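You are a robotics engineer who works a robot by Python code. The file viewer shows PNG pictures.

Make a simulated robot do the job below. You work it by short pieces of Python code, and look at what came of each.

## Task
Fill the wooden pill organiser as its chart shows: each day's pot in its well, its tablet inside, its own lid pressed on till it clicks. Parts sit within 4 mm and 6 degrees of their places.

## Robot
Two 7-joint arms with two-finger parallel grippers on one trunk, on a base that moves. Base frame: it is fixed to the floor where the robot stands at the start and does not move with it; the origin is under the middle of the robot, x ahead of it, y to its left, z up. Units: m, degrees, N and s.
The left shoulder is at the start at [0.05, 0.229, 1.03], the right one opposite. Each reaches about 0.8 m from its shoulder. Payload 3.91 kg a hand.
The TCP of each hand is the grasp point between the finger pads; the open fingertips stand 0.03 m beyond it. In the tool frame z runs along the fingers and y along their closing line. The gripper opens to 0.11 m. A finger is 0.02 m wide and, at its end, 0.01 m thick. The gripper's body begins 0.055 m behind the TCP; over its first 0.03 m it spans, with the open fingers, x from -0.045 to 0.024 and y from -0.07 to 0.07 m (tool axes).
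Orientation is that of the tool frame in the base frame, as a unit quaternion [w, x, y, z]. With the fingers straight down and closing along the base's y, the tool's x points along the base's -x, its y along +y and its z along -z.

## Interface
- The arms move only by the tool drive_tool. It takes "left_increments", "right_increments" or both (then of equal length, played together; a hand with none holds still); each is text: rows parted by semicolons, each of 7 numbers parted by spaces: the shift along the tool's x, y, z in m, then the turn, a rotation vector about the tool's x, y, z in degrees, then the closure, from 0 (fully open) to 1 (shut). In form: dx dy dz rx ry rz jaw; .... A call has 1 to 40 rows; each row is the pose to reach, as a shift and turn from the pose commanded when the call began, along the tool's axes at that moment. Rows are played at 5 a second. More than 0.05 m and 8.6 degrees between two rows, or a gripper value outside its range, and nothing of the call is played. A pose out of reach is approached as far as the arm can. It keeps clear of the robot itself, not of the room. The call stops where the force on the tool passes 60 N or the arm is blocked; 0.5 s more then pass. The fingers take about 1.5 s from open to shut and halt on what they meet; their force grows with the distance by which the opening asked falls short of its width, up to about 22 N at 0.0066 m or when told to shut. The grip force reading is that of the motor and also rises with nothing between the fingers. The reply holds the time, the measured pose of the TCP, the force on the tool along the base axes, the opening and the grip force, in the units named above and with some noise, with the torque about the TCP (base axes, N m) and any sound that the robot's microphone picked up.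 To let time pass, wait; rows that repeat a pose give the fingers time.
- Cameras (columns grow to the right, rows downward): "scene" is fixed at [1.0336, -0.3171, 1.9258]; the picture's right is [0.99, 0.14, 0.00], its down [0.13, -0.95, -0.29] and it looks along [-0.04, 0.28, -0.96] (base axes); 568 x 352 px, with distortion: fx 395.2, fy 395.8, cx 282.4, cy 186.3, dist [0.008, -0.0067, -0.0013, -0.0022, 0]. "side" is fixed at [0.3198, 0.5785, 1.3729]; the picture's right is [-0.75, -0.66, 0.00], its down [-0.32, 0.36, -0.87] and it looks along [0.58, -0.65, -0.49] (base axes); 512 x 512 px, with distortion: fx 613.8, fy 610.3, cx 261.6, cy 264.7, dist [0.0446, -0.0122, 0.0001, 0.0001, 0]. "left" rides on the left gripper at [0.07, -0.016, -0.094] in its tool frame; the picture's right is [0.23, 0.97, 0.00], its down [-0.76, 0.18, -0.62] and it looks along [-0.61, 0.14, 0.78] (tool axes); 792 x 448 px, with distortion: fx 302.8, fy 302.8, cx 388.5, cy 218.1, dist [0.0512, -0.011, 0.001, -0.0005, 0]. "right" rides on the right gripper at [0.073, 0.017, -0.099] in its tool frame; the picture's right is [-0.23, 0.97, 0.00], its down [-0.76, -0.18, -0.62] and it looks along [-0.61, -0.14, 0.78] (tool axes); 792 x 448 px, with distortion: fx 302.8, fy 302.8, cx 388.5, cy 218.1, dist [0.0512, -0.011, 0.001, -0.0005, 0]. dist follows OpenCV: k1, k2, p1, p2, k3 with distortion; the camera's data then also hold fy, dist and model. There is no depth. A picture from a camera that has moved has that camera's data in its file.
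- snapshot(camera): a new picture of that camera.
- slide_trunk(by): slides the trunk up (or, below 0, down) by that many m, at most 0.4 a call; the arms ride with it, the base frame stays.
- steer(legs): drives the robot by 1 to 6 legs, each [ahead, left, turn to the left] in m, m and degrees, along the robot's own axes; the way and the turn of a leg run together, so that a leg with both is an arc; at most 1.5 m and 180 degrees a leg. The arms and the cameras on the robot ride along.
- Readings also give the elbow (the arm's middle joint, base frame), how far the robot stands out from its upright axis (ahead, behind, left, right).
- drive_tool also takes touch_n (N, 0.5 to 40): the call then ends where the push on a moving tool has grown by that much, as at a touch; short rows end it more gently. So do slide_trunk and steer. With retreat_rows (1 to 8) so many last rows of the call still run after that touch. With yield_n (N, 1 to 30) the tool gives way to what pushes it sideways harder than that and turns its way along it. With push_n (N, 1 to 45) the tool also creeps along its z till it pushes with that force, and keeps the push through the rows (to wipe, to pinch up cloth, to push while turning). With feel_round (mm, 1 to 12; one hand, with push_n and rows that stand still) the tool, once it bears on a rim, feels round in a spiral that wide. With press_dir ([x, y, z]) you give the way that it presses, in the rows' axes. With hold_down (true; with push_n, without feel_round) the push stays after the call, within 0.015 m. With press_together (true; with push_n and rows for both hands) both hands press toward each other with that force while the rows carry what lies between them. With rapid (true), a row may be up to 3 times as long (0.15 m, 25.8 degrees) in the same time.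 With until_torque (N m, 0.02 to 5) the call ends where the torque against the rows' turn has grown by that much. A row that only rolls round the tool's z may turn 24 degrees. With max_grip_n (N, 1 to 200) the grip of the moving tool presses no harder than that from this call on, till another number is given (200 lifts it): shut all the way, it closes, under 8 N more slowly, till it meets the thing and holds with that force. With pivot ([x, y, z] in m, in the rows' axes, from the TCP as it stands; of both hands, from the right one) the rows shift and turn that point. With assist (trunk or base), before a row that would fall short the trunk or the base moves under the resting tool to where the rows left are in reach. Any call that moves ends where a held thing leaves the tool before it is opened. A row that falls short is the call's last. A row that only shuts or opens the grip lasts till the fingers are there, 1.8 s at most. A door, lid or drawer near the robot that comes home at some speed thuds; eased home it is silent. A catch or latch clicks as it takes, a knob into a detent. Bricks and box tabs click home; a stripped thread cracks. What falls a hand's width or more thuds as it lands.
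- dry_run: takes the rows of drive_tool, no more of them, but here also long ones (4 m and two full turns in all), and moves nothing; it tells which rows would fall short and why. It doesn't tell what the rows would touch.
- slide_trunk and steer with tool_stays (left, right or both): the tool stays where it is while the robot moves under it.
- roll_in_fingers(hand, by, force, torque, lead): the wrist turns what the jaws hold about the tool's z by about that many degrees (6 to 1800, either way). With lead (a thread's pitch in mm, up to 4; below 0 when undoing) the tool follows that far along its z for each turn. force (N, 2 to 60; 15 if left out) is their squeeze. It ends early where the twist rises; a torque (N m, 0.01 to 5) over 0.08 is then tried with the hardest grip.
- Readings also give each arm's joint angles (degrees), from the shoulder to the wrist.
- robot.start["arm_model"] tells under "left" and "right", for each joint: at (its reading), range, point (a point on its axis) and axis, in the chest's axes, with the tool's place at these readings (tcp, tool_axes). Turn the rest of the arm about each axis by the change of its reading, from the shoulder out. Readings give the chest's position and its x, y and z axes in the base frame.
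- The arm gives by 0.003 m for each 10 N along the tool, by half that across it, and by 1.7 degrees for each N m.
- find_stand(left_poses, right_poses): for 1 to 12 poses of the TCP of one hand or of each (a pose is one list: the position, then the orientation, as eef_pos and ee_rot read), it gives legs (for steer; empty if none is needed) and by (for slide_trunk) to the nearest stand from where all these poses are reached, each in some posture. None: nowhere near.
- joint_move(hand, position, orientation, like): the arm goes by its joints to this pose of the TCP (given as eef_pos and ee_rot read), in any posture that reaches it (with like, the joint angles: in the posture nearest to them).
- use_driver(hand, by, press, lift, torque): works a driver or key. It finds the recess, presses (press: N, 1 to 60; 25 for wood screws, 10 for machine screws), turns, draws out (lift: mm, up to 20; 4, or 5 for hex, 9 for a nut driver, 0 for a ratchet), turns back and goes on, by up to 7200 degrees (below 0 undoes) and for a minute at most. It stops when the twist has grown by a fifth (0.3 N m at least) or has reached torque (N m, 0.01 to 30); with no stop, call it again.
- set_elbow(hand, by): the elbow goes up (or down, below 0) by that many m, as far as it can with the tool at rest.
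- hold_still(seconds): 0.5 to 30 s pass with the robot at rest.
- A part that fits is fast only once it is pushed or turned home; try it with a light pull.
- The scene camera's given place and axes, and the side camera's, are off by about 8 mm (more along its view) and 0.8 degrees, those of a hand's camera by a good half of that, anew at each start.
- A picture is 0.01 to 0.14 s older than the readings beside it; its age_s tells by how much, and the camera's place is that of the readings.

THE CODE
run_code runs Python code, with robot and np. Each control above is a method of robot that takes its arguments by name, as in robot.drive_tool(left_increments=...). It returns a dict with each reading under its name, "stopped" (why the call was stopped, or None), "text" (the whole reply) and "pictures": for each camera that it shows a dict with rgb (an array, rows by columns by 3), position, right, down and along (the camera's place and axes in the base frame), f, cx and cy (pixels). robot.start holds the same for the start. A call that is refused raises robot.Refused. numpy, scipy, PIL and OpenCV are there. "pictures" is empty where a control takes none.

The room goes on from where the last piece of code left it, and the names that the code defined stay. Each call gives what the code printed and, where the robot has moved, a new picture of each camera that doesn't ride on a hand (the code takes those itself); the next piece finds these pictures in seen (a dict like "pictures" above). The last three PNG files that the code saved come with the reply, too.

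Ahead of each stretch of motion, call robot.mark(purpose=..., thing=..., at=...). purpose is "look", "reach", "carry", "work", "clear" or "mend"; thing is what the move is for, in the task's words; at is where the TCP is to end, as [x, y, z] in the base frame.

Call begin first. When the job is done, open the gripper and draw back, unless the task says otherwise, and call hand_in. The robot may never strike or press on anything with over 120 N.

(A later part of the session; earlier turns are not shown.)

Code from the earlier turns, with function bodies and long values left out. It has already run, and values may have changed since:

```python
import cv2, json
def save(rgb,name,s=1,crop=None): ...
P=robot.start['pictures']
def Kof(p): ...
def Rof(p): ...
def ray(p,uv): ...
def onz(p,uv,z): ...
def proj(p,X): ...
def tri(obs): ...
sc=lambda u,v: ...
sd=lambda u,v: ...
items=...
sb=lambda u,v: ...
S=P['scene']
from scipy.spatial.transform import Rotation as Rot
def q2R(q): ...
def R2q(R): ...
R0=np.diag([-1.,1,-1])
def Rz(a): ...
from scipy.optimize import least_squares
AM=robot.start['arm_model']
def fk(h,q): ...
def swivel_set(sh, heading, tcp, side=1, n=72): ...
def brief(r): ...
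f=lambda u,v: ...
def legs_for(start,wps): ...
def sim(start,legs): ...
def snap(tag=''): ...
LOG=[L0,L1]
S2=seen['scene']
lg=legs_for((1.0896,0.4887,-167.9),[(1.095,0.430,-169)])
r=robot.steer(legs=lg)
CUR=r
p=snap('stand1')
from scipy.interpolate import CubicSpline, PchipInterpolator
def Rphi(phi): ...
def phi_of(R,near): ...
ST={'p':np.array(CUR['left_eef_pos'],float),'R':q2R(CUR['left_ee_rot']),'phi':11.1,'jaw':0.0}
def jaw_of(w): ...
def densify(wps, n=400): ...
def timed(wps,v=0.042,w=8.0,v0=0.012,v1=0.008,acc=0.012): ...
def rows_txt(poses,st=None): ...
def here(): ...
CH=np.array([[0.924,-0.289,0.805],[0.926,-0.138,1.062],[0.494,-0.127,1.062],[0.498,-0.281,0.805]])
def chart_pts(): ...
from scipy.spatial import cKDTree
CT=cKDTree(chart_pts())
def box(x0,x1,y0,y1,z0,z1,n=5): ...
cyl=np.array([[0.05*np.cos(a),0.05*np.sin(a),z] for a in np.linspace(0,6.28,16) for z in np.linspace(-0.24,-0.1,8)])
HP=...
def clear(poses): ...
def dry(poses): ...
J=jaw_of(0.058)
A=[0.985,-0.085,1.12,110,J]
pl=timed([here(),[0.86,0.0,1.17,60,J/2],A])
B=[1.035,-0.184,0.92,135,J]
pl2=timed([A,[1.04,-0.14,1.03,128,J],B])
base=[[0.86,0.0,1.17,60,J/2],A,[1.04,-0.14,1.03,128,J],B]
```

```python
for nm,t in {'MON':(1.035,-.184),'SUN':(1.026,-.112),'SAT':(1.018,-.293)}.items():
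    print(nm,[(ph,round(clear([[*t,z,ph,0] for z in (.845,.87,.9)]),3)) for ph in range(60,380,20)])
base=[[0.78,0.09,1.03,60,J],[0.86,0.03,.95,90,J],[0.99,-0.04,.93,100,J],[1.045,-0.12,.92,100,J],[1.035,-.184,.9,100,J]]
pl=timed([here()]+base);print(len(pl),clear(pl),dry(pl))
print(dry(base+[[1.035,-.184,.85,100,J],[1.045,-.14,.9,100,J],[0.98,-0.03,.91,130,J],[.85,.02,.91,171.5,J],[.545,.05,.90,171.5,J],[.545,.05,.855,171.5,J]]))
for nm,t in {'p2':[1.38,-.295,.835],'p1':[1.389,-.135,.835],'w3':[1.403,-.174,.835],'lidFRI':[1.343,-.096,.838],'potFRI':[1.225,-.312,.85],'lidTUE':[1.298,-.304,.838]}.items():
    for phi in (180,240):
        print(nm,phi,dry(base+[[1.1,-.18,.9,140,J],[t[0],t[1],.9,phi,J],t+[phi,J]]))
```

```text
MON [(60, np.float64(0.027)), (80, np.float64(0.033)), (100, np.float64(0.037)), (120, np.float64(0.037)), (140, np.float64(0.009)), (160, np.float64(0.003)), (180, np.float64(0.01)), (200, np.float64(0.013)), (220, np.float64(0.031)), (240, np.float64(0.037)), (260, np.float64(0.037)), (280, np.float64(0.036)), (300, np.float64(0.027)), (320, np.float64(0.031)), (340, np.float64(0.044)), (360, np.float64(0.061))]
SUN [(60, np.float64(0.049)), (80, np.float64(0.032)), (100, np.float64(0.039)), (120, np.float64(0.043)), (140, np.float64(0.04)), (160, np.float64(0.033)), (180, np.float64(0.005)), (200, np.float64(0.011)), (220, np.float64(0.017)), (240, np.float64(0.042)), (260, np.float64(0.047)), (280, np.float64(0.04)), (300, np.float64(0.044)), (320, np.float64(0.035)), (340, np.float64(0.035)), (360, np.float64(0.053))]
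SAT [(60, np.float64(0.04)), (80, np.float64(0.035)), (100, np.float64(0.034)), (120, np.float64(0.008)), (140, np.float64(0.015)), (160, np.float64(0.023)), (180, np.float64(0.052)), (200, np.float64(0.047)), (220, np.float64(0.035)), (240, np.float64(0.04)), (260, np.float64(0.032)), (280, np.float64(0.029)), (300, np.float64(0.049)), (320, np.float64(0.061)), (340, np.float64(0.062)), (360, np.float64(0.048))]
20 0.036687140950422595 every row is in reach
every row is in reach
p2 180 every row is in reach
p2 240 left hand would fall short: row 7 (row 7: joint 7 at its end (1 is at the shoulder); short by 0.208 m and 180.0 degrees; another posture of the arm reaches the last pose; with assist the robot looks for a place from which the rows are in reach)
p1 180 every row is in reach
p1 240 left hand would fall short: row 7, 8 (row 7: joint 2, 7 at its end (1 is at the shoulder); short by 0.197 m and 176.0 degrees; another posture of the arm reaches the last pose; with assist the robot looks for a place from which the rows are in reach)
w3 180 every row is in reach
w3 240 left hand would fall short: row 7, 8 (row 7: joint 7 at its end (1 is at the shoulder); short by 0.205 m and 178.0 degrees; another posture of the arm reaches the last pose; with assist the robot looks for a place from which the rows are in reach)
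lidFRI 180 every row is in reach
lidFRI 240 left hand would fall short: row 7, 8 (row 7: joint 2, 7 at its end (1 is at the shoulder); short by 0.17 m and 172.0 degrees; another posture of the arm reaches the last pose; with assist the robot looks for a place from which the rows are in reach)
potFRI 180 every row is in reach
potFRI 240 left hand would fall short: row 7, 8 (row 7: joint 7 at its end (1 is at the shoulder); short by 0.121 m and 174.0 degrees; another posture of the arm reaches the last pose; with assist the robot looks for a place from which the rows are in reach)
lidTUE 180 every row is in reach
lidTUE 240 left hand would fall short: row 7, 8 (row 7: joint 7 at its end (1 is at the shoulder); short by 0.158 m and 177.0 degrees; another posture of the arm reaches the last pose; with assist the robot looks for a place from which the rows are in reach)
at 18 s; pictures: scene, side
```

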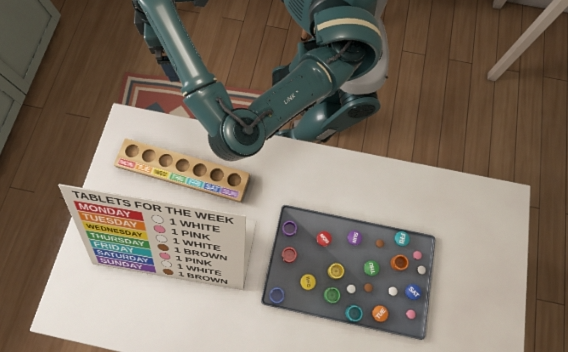

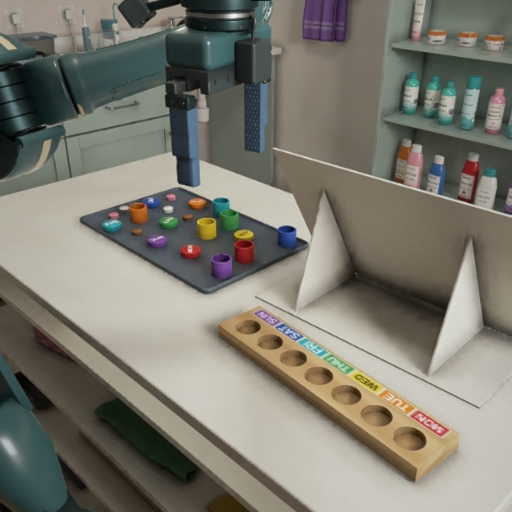

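```python
def rows_txt(poses,st=None):
    st=st or ST;out=[]
    for x,y,z,phi,j in poses:
        d=st['R'].T@(np.array([x,y,z])-st['p']);rv=Rot.from_matrix(st['R'].T@Rphi(phi)).as_rotvec(degrees=True)
        want=-(phi-st['phi']);n=np.linalg.norm(rv)
        if n>1e-6 and abs(rv[2]-want)>180: rv=rv/n*(n-360)
        out.append(' '.join('%.5f'%a for a in d)+' '+' '.join('%.3f'%a for a in rv)+' %.4f'%np.clip(j,0,1))
    return '; '.join(out)
HIST=[]
def show(r):
    R=q2R(r['left_ee_rot']);p=np.array(r['left_eef_pos'])
    print('t',r['time_s'],'stop',r['stopped'],'pos',p,'err mm',((p-ST['p'])*1e3).round(1),'roterr',Rot.from_matrix(R@ST['R'].T).as_rotvec(degrees=True).round(2),'F',r['left_contact_force'],'w',r['left_grip_width'],'g',r['left_gripper_force'])
    print('   q',r['left_joint angles'],'elbow',r['left_elbow'],'chest',r['chest position'])
    known=set(robot.start.keys())
    for k in r:
        if k not in known: print('   ++',k,r[k])
def play(poses,quiet=False,**kw):
    global CUR
    poses=np.array(poses,float)
    r=robot.drive_tool(left_increments=rows_txt(poses),**kw);CUR=r
    q=poses[-1]
    if r['stopped'] is None:
        ST.update(p=q[:3].copy(),R=Rphi(q[3]),phi=q[3],jaw=q[4])
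    else:
        R=q2R(r['left_ee_rot']);ph=phi_of(R,q[3])
        if abs(ph-q[3])<1.0 and abs(poses[0][3]-q[3])<1e-6: ph=q[3]
        ST.update(p=np.array(r['left_eef_pos'],float),R=Rphi(ph),phi=ph,jaw=q[4])
    HIST.append((dict(ST),{k:v for k,v in r.items() if k!='pictures'}))
    if not quiet: show(r)
    return r
def go(wps,check=0.02,**kw):
    tk={k:kw.pop(k) for k in ('v','w','v0','v1','acc') if k in kw}
    pl=timed([here()]+[list(w) for w in wps],**tk)
    c=clear(pl);t=dry(pl)
    if c<check or 'every row' not in t or len(pl)>40: raise RuntimeError(f'clear {c} {t} n={len(pl)}')
    return play(pl,**kw)
def snap(tag=''):
    s=robot.snapshot(camera='left'); p=s['pictures']['left']; p['tag']=tag; p['tcp']=np.array(CUR['left_eef_pos'],float);p['R']=q2R(CUR['left_ee_rot']);p['cmd']=dict(ST);p['w']=CUR['left_grip_width']; LOG.append(p); return p
robot.mark(purpose='reach',thing='Monday pot',at=[1.035,-0.184,0.85])
r=go([[0.765,0.11,1.08,45,J/2],[0.80,0.06,0.97,80,J]])
p=snap('w1'); save(p['rgb'],'a.png',2); print(len(LOG))
```

```text
t 20.9 stop None pos [0.7989 0.0604 0.9728] err mm [-1.1  0.4  2.8] roterr [-0.01 -0.16 -0.07] F [0.0, 0.0, -0.5] w 0.0586 g 0.1
   q [95.0, 74.5, -97.4, 124.2, -90.2, 87.3, -61.5] elbow [1.0441, -0.1138, 1.1791] chest [1.0954, 0.4311, 1.1707]
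   ++ left joints allow a turn about the tool's z of [110.0, -230.0]
5
at 21 s; pictures: scene, side, a.png
```

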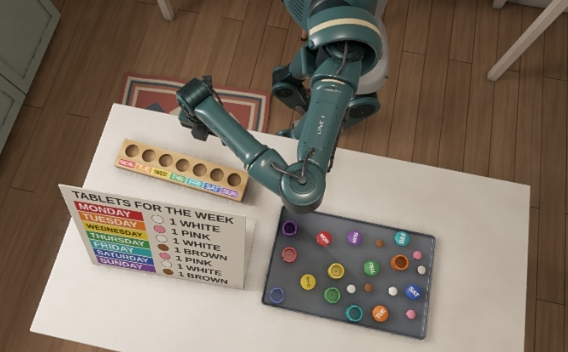

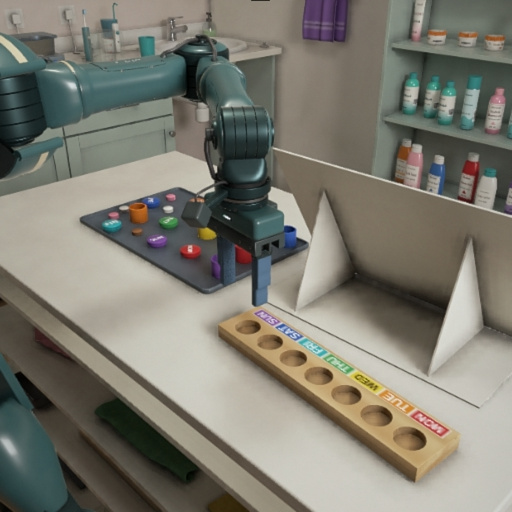

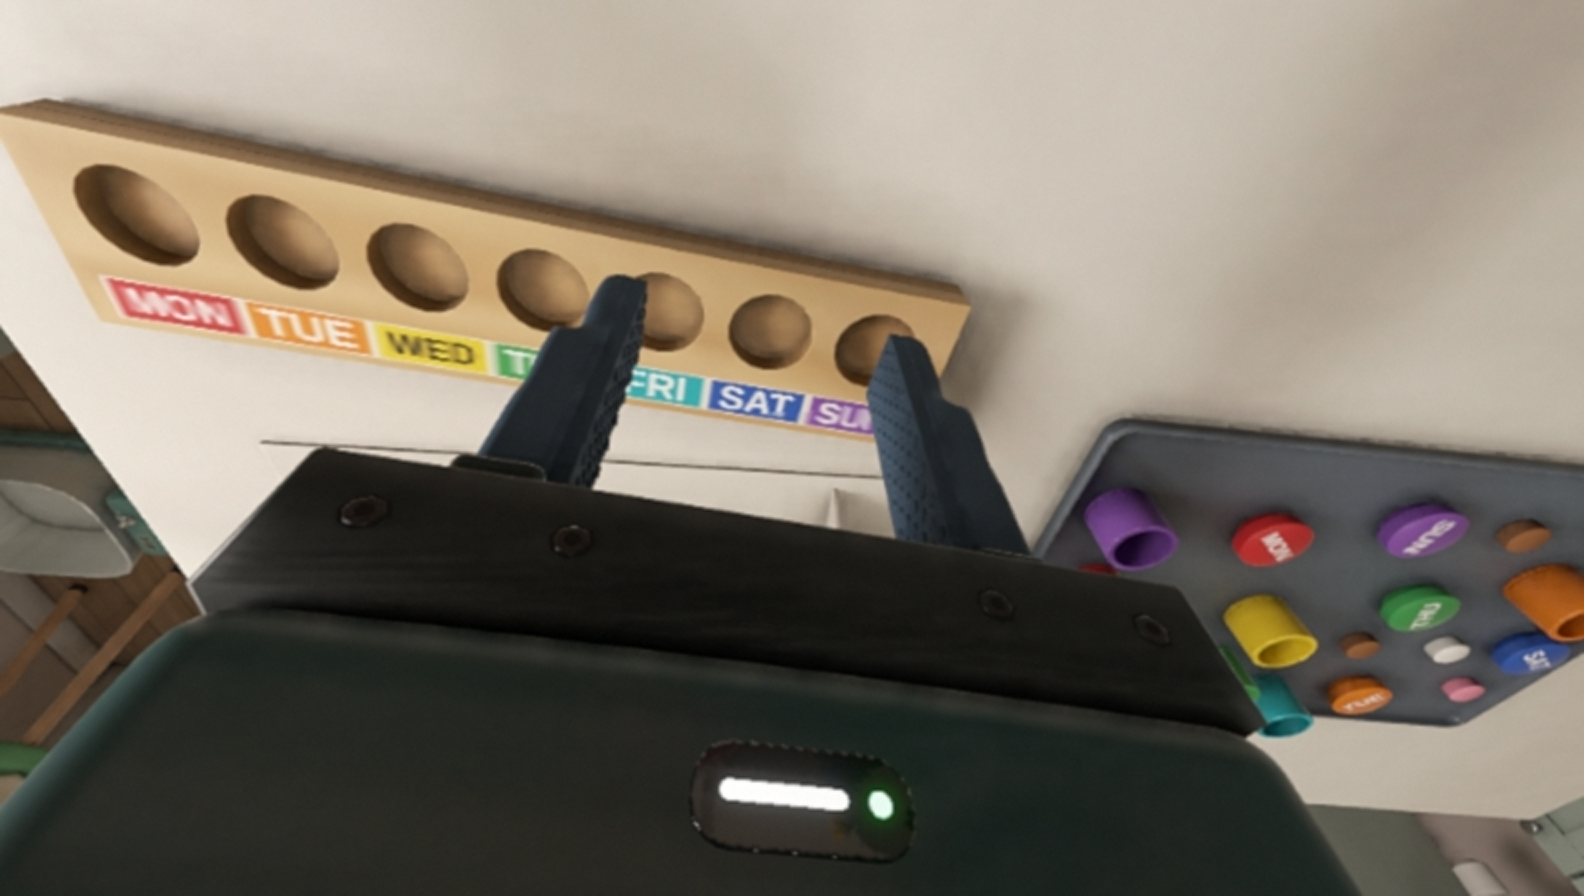

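```python
r=go([[0.89,0.02,0.945,92,J],[0.995,-0.045,0.93,100,J],[1.04,-0.12,.915,100,J],[1.035,-.184,.905,100,J]])
p=snap('hMON'); save(p['rgb'],'a.png',2)
```

```text
t 23.7 stop None pos [ 1.0349 -0.1827  0.9064] err mm [-0.1  1.3  1.4] roterr [-0.09  0.07 -0.02] F [0.4, 0.1, -0.7] w 0.0586 g 0.0
   q [92.5, 123.1, -104.7, 108.0, -95.3, 78.5, -105.5] elbow [1.2894, -0.0392, 1.16] chest [1.0944, 0.4317, 1.1704]
   ++ left joints allow a turn about the tool's z of [60.0, -280.0]
at 24 s; pictures: scene, side, a.png
```

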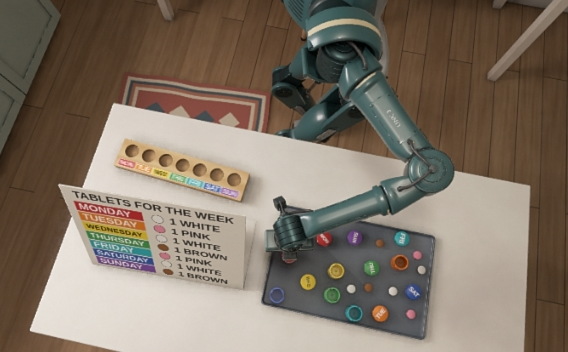

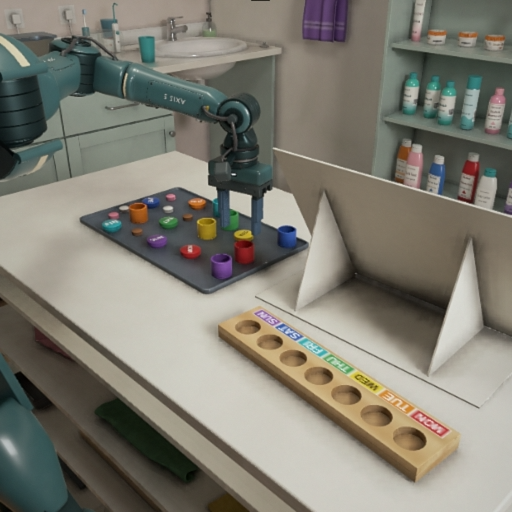

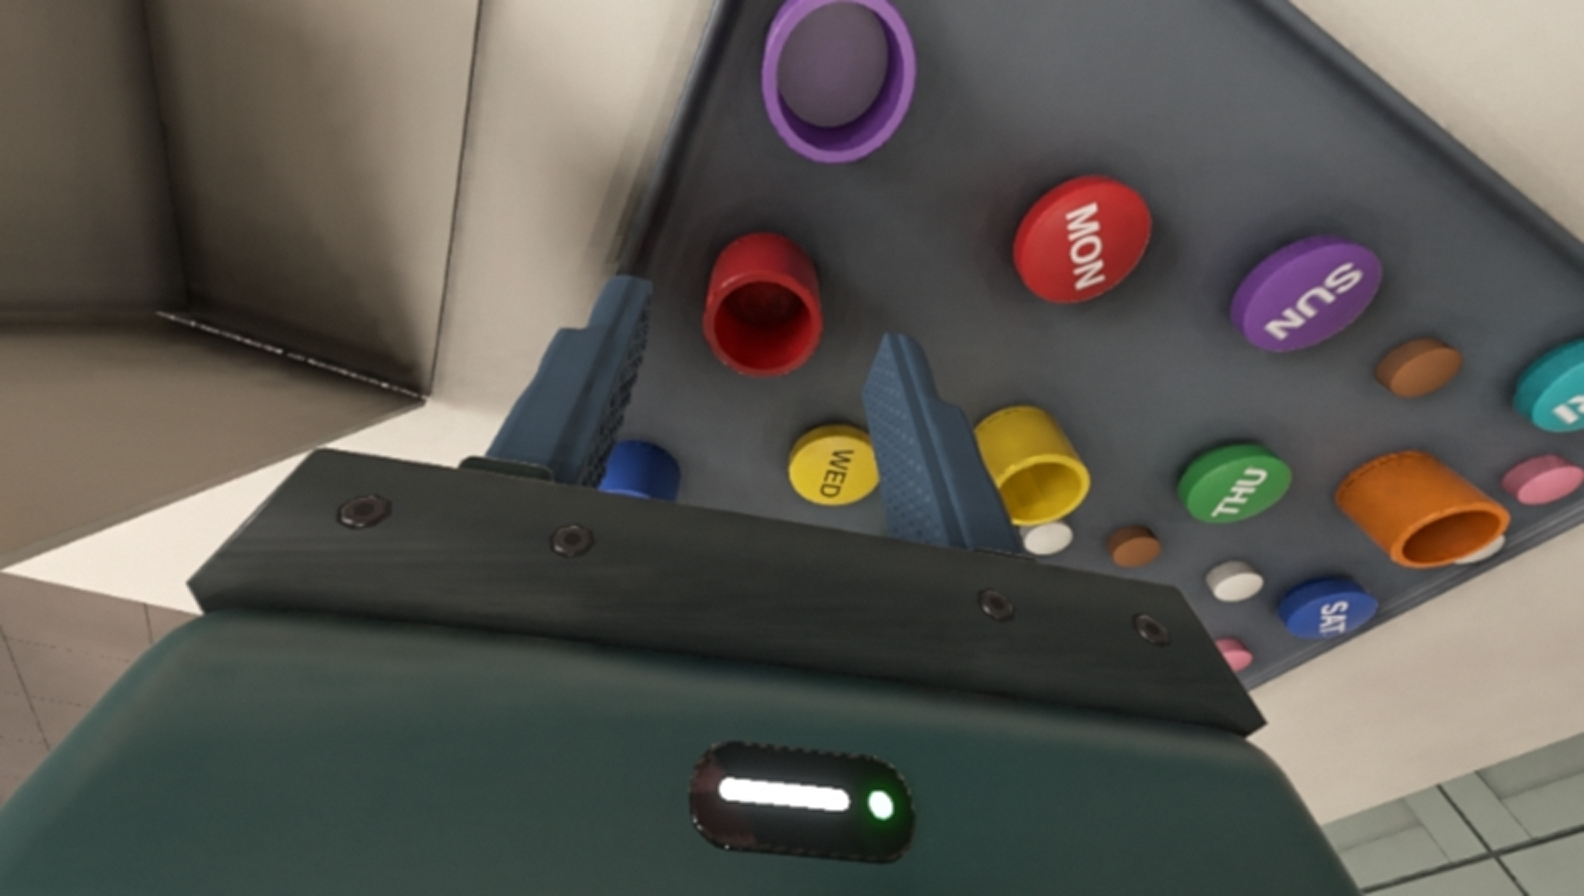

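```python
ps=[robot.snapshot(camera='left')['pictures']['left'] for i in range(6)]
for q in ps: print(q['position'],q['right'],q['along'])
p=LOG[-1];print(p['position'],p['tcp'],p['R'].T@(p['position']-p['tcp']),p['R'].T@Rof(p))
p4=LOG[-2];print(p4['R'].T@(p4['position']-p4['tcp']),p4['R'].T@Rof(p4))
avg=np.mean([q['rgb'] for q in ps],0)
def gam(im,g=0.7): return (255*(np.asarray(im,float)/255)**g).astype(np.uint8)
save(gam(avg),'a.png',7,(280,105,490,215))
save(gam(LOG[1]['rgb']),'b.png',4,(200,110,540,260))
save(gam(avg),'c.png',7,(490,75,710,190))
```

```text
[ 1.0053 -0.118   1.0017] [0.9199 0.3921 0.0023] [ 0.246  -0.5726 -0.782 ]
[ 1.0053 -0.118   1.0017] [0.9199 0.3921 0.0023] [ 0.246  -0.5726 -0.782 ]
[ 1.0053 -0.118   1.0017] [0.9199 0.3921 0.0023] [ 0.246  -0.5726 -0.782 ]
[ 1.0053 -0.118   1.0017] [0.9199 0.3921 0.0023] [ 0.246  -0.5726 -0.782 ]
[ 1.0053 -0.118   1.0017] [0.9199 0.3921 0.0023] [ 0.246  -0.5726 -0.782 ]
[ 1.0053 -0.118   1.0017] [0.9199 0.3921 0.0023] [ 0.246  -0.5726 -0.782 ]
[ 1.0053 -0.118   1.0017] [ 1.0349 -0.1827  0.9064] [ 0.0687 -0.0181 -0.0954] [[ 0.2268 -0.7628 -0.6056]
 [ 0.9739  0.175   0.1443]
 [-0.0041 -0.6225  0.7826]]
[ 0.0695 -0.0149 -0.0945] [[ 0.2268 -0.7627 -0.6057]
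 [ 0.9739  0.1771  0.1417]
 [-0.0009 -0.622   0.783 ]]
at 24 s; pictures: a.png, b.png, c.png
```

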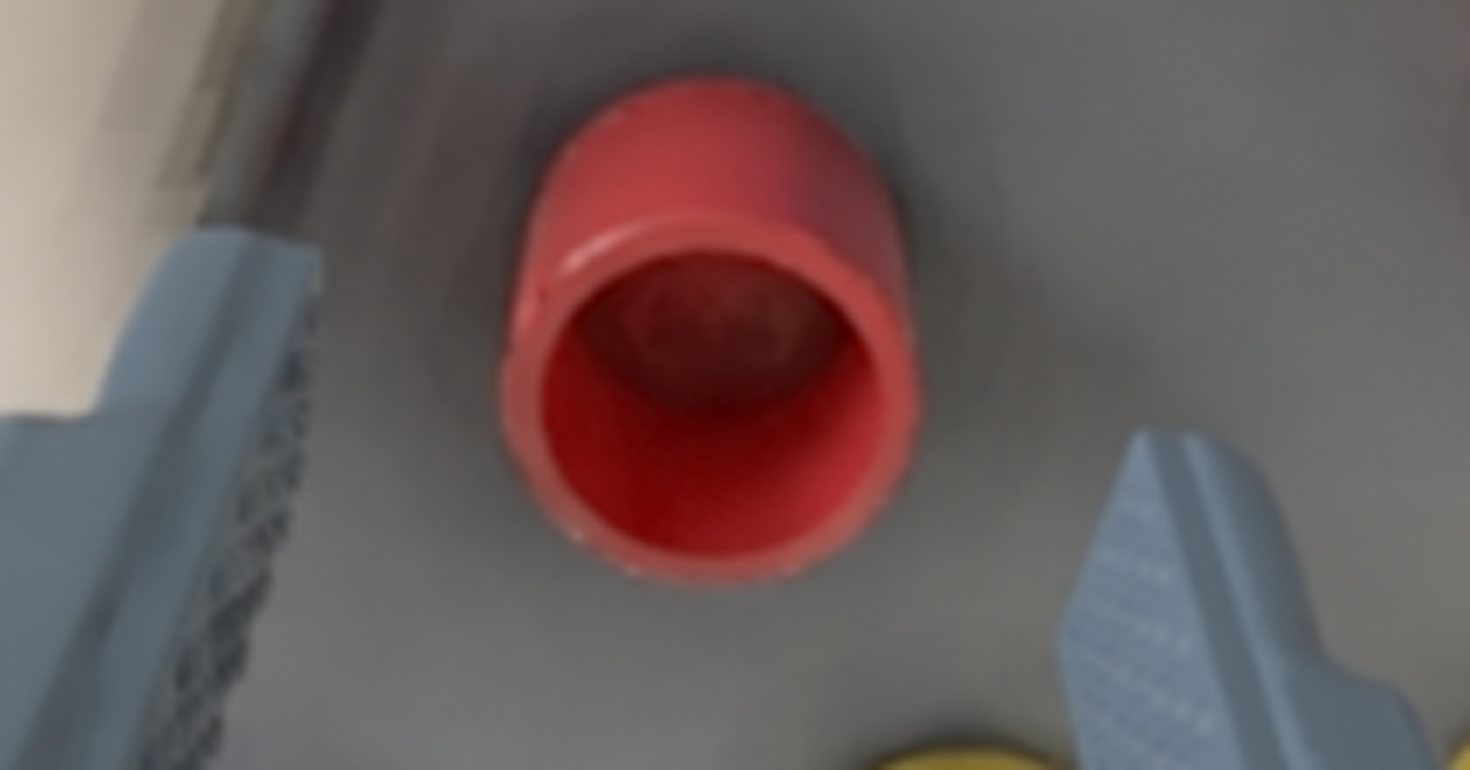

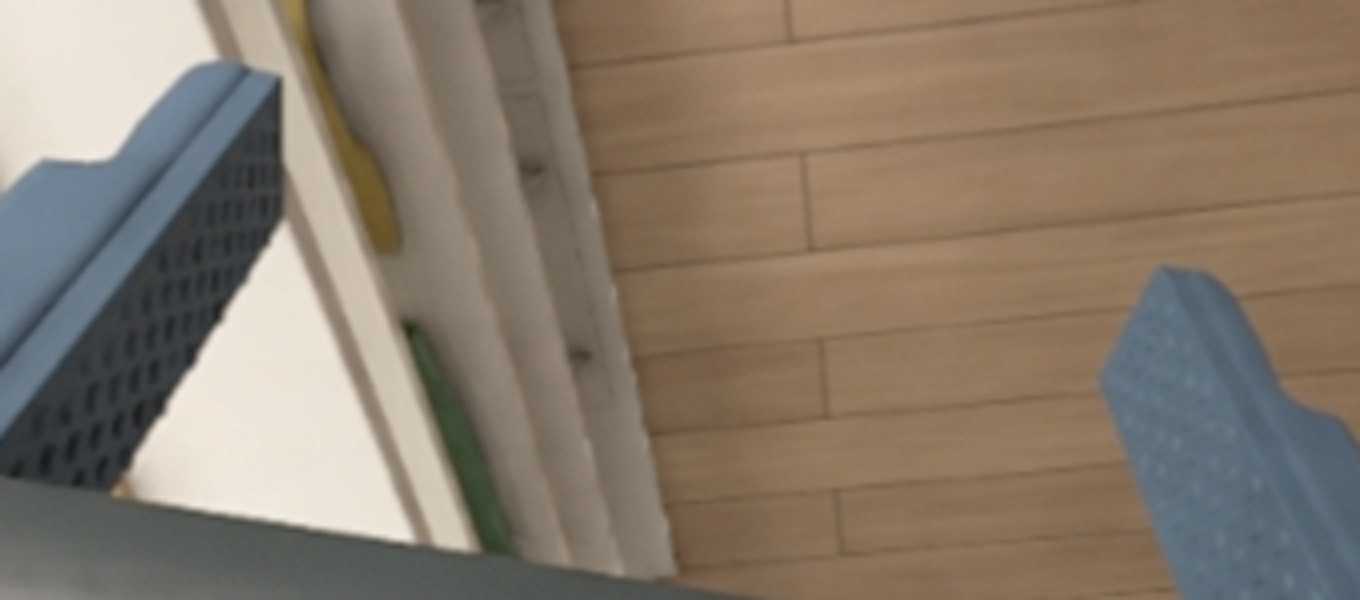

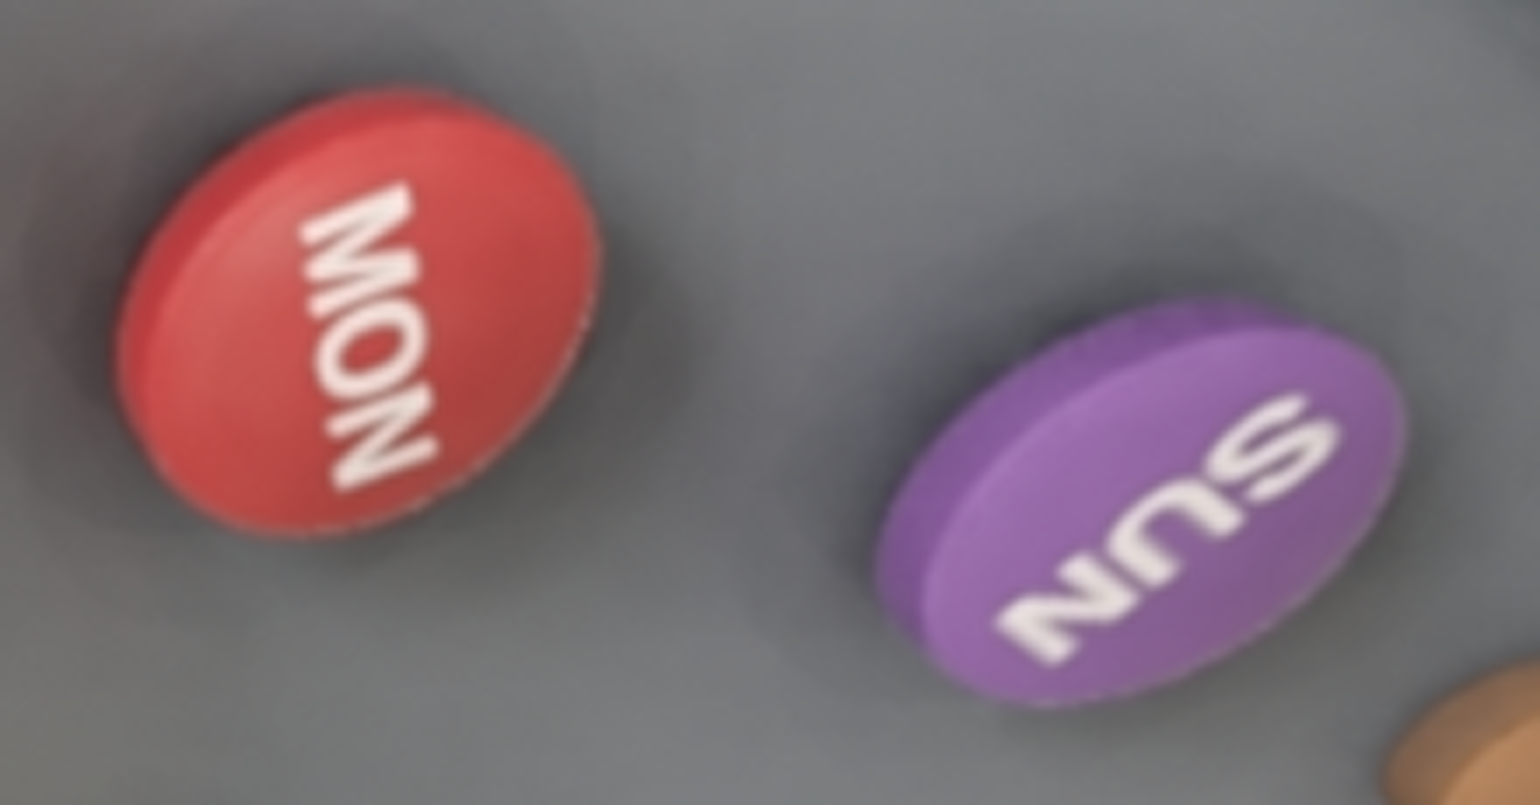

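```python
DAYS=['MON','TUE','WED','THU','FRI','SAT','SUN']
MT=np.array([0.070,-0.016,-0.094])
al=-MT/np.linalg.norm(MT)
Rs=[l['R'].T@Rof(l) for l in LOG[4:6]]+[q2R(robot.start['left_ee_rot']).T@Rof(LOG[0]),np.array(AM['left']['tool_axes'])@Rof(LOG[0])]
rt=np.array([0.2276,0.9738,0]);al=np.array([-0.6071,0.1419,0.7818]);rt/=np.linalg.norm(rt);al-=rt*(al@rt);al/=np.linalg.norm(al)
MR=np.array([rt,np.cross(al,rt),al]).T
def tcp_of(p):
    R=Rof(p)@MR.T; return np.array(p['position'])-R@MT,R
for l in LOG[4:6]:
    t,R=tcp_of(l);print(t,l['tcp'],l['cmd']['p'],Rot.from_matrix(R@l['cmd']['R'].T).as_rotvec(degrees=True))
print(tcp_of(LOG[0]))
def corr(p,c):
    R=Rof(p);q=dict(p);R2=R@Rot.from_rotvec(c[3:6]).as_matrix()
    q['position']=np.array(p['position'])+R@c[:3];q['right'],q['down'],q['along']=R2.T;return q
TOOLCAM=dict(LOG[0]);TOOLCAM.update(position=MT,right=MR[:,0],down=MR[:,1],along=MR[:,2])
h2=lambda u,v:((u+.5)/2-.5,(v+.5)/2-.5); h15=lambda u,v:((u+.5)/1.5-.5,(v+.5)/1.5-.5)
OBS=[]
for k,(a,b) in items.items():
    OBS.append(('scene',k,sc(*a)))
    if b: OBS.append(('side',k,sd(*b)))
for d,a,b in zip(DAYS,[(460,153),(544,177),(629,201),(714,225),(799,249),(885,273),(971,297)],[(1023,1096),(941,1039),(866,987),(797,940),(733,896),(674,855),(620,818)]):
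    OBS+= [('scene','well'+d,sb(*a)),('side','well'+d,((b[0]+.5)/2.5-.5,(b[1]+.5)/2.5-.5))]
for k,uv in dict(potSUN=(839,72),potMON=(763,324),lidMON=(1085,241),lidSUN=(1310,298),b1=(1425,372),lidWED=(834,467),potWED=(1043,488),lidTHU=(1237,487),potTUE=(1450,533),w1=(1047,540),b2=(1137,549),w2=(1237,584),lidSAT=(1331,614),p1=(1548,484)).items(): OBS.append((5,k,h2(*uv)))
for k,uv in dict(wellMON=(140,217),wellTUE=(285,242),wellWED=(418,267),wellTHU=(543,291),wellSAT=(770,332),potSUN=(1143,547),lidMON=(1276,544),lidSUN=(1427,534),b1=(1528,540),potWED=(1284,648),lidTHU=(1423,612),b2=(1362,647),w2=(1449,653),lidTUE=(1362,698),p2=(1465,692)).items(): OBS.append((4,k,h2(*uv)))
for d,uv in zip(DAYS,[(804,371),(837,328),(874,281),(917,227),(965,167),(1019,98)]): OBS.append((3,'well'+d,h2(*uv)))
for d,uv in zip(DAYS,[(636,293),(663,263),(693,229),(726,192),(763,150),(807,102),(857,47)]): OBS.append((2,'well'+d,h15(*uv)))
for d,uv in zip(DAYS,[(206,158),(235,208),(259,251)]): OBS.append((1,'well'+d,h15(*uv)))
f7=lambda u,v:(280+(u+.5)/7-.5,105+(v+.5)/7-.5); f4=lambda u,v:(200+(u+.5)/4-.5,110+(v+.5)/4-.5)
FING=[([.01,.0293,.03],f7(1140,429)),([-.01,.0293,.03],f7(1057,640)),([.01,-.0293,.03],f7(323,250)),([.01,-.055,.03],f4(281,77)),([-.01,-.055,.03],f4(285,215)),([.01,.055,.03],f4(1163,265)),([-.01,.055,.03],f4(1100,380))]
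print([(proj(TOOLCAM,X)[0]-uv).round(1) for X,uv in FING])
names=sorted({o[1] for o in OBS})
kind=lambda k:'well' if k.startswith('well') else 'pot' if k.startswith('pot') else 'lid' if k.startswith('lid') else 'tab'
KZ=['well','pot','lid','tab'];Z0=[.832,.838,.817,.810]
xy0=[onz(S,[o[2] for o in OBS if o[0]=='scene' and o[1]==k][0],Z0[KZ.index(kind(k))])[:2] for k in names]
def unpack(x): return x[:6],x[6:12],x[12:18],x[18:22],x[22:22+2*len(names)].reshape(-1,2),x[22+2*len(names):].reshape(-1,6)
def resid(x,wf=1):
    ch,cs,cd,zs,xy,pv=unpack(x)
    V={'scene':corr(S,cs),'side':corr(P['side'],cd)}
    for i in range(1,6): V[i]=corr(corr(LOG[i],pv[i-1]),ch)
    out=[]
    for v,k,uv in OBS: out+=list((proj(V[v],[*xy[names.index(k)],zs[KZ.index(kind(k))]])[0]-uv)/0.6)
    T=corr(TOOLCAM,ch)
    for X,uv in FING: out+=list((proj(T,X)[0]-uv)/1.0*wf)
    out+=list(ch/np.r_[[.004]*3,[.008]*3])+list(cs/np.r_[[.01]*3,[.014]*3])+list(cd/np.r_[[.01]*3,[.014]*3])+list((pv/np.r_[[.0005]*3,[.0012]*3]).ravel())
    return np.array(out)
x0=np.r_[np.zeros(18),Z0,np.ravel(xy0),np.zeros(30)]
for wf in (0,1):
    sol=least_squares(resid,x0,args=(wf,),loss='soft_l1',x_scale=1e-3)
    ch,cs,cd,zs,xy,pv=unpack(sol.x);print(wf,sol.cost,'hand',ch,'tool frame pos',corr(TOOLCAM,ch)['position'],'z',zs);print(cs,cd);print(pv)
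    print([(proj(corr(TOOLCAM,ch),X)[0]-uv).round(1) for X,uv in FING])
POS={k:xy[i].copy() for i,k in enumerate(names)};print(POS)
```

```text
[0.7999 0.0599 0.9732] [0.7989 0.0604 0.9728] [0.8  0.06 0.97] [ 0.0962 -0.2046 -0.1134]
[ 1.0333 -0.1841  0.9077] [ 1.0349 -0.1827  0.9064] [ 1.035 -0.184  0.905] [ 0.07   -0.1136 -0.0706]
(array([0.4028, 0.2033, 1.0507]), array([[-1.    , -0.0013,  0.0004],
       [-0.0013,  1.    , -0.0006],
       [-0.0004, -0.0006, -1.    ]]))
[array([12.2,  1. ]), array([9.6, 5.5]), array([ 1.2, -0.8]), array([-5.2, -3.2]), array([-5.1,  3.8]), array([16.1,  1.9]), array([13.5,  6.1])]
0 21.25531521586621 hand [ 0.0031 -0.0005 -0.0094  0.001   0.0041  0.0001] tool frame pos [ 0.0768 -0.0144 -0.101 ] z [0.8178 0.8315 0.8111 0.8063]
[-0.0008  0.0026  0.0266 -0.0161  0.0046 -0.0019] [ 0.0053  0.0061  0.0038  0.0058  0.0042 -0.0014]
[[ 0.     -0.      0.0001  0.0001  0.0002  0.0002]
 [ 0.0001 -0.0002  0.      0.0005  0.0004 -0.    ]
 [-0.      0.0001  0.0001 -0.0002  0.     -0.0001]
 [-0.0002  0.     -0.0004 -0.0005 -0.0007  0.0003]
 [ 0.0001  0.0001  0.0001  0.0001  0.0001 -0.0003]]
[array([0.4, 5.6]), array([-0.5,  7.6]), array([-2.7,  5.7]), array([-5. ,  4.4]), array([-5.1,  8.2]), array([1.1, 5.7]), array([0.6, 7.7])]
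1 25.526477219420517 hand [ 0.0023  0.0033 -0.0137  0.0011  0.0044  0.0016] tool frame pos [ 0.0763 -0.0151 -0.1068] z [0.8234 0.8373 0.817  0.8123]
[-0.0018  0.0018  0.0205 -0.0156  0.0052 -0.0009] [ 0.0055  0.0023  0.0016  0.0069  0.0046 -0.0008]
[[ 0.0001 -0.0001  0.0001  0.0002  0.0003  0.0002]
 [ 0.0002 -0.0002  0.      0.0005  0.0005  0.    ]
 [ 0.      0.0001  0.0001 -0.0003  0.0001 -0.0001]
 [-0.0002 -0.     -0.0005 -0.0003 -0.0008  0.0002]
 [ 0.0001  0.0001  0.0001  0.0001  0.     -0.0003]]
[array([ 0.3, -0.7]), array([-0.3,  1. ]), array([ 0.6, -0. ]), array([ 0.2, -1. ]), array([-0.3,  2.2]), array([-0.4, -0.8]), array([-0.3,  1. ])]
{'b1': array([ 1.2847, -0.1335]), 'b2': array([ 1.2606, -0.2548]), 'lidFRI': array([ 1.3432, -0.112 ]), 'lidMON': array([ 1.129 , -0.1408]), 'lidSAT': array([ 1.3812, -0.2511]), 'lidSUN': array([ 1.2134, -0.1276]), 'lidTHU': array([ 1.2647, -0.2031]), 'lidTUE': array([ 1.2965, -0.3171]), 'lidWED': array([ 1.0976, -0.2617]), 'p1': array([ 1.389 , -0.1519]), 'p2': array([ 1.3774, -0.3085]), 'potFRI': array([ 1.2252, -0.3254]), 'potMON': array([ 1.039 , -0.1996]), 'potSAT': array([ 1.0209, -0.308 ]), 'potSUN': array([ 1.0301, -0.1276]), 'potTHU': array([ 1.1641, -0.2886]), 'potTUE': array([ 1.3363, -0.1794]), 'potWED': array([ 1.1686, -0.2237]), 'w1': array([ 1.2163, -0.2666]), 'w2': array([ 1.3263, -0.256 ]), 'w3': array([ 1.4017, -0.1893]), 'wellFRI': array([0.7528, 0.0056]), 'wellMON': array([0.5477, 0.0353]), 'wellSAT': array([ 0.8041, -0.0023]), 'wellSUN': array([ 0.8559, -0.0101]), 'wellTHU': array([0.7013, 0.013 ]), 'wellTUE': array([0.5991, 0.0283]), 'wellWED': array([0.65  , 0.0208])}
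at 24 s; pictures: none, as the robot has not moved
```

```python
from scipy.ndimage import map_coordinates, gaussian_filter, gaussian_filter1d
CHD=ch.copy();CS=cs.copy();CD=cd.copy();ZS=dict(zip(KZ,zs))
def HC(p): return corr(p,CHD)
def rect(v,c,z,half=0.03,res=0.0002,ang=0):
    n=int(2*half/res);g=(np.arange(n)-n/2+.5)*res
    a,b=np.meshgrid(g,-g);ca,sa=np.cos(np.radians(ang)),np.sin(np.radians(ang))
    X=np.stack([c[0]+ca*a-sa*b,c[1]+sa*a+ca*b,np.full_like(a,z)],-1)
    uv=proj(v,X.reshape(-1,3)).reshape(n,n,2).astype(np.float32)
    return cv2.remap(np.ascontiguousarray(v['rgb']),uv[...,0],uv[...,1],cv2.INTER_CUBIC)
def ticks(im,res=0.0002):
    im=im.copy();n=im.shape[0]
    for i in range(-5,6):
        q=int(n/2+i*0.005/res)
        cv2.line(im,(q,n//2-4),(q,n//2+4),(255,255,255),1);cv2.line(im,(n//2-4,q),(n//2+4,q),(255,255,255),1)
    return im
v5=HC(LOG[5]);v4=HC(LOG[4])
ims=[rect(v5,POS['potMON'],ZS['pot']),rect(v5,POS['potSUN'],ZS['pot']),rect(v5,POS['lidMON'],ZS['lid']),rect(v5,POS['lidSUN'],ZS['lid']),rect(v5,POS['b1'],ZS['tab']),rect(v4,POS['wellSAT'],ZS['well']),rect(v4,POS['wellWED'],ZS['well']),rect(v5,POS['potTUE'],ZS['pot'])]
ims=[ticks(gam(i)) for i in ims]
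save(np.vstack([np.hstack(ims[:4]),np.hstack(ims[4:])]),'a.png',1.3)
sv=corr(P['side'],CD)
save(P['side']['rgb'],'b.png',12,(170,230,270,295))
save(LOG[4]['rgb'],'c.png',6,(530,230,792,370))
```

```text
at 24 s; pictures: a.png, b.png, c.png
```

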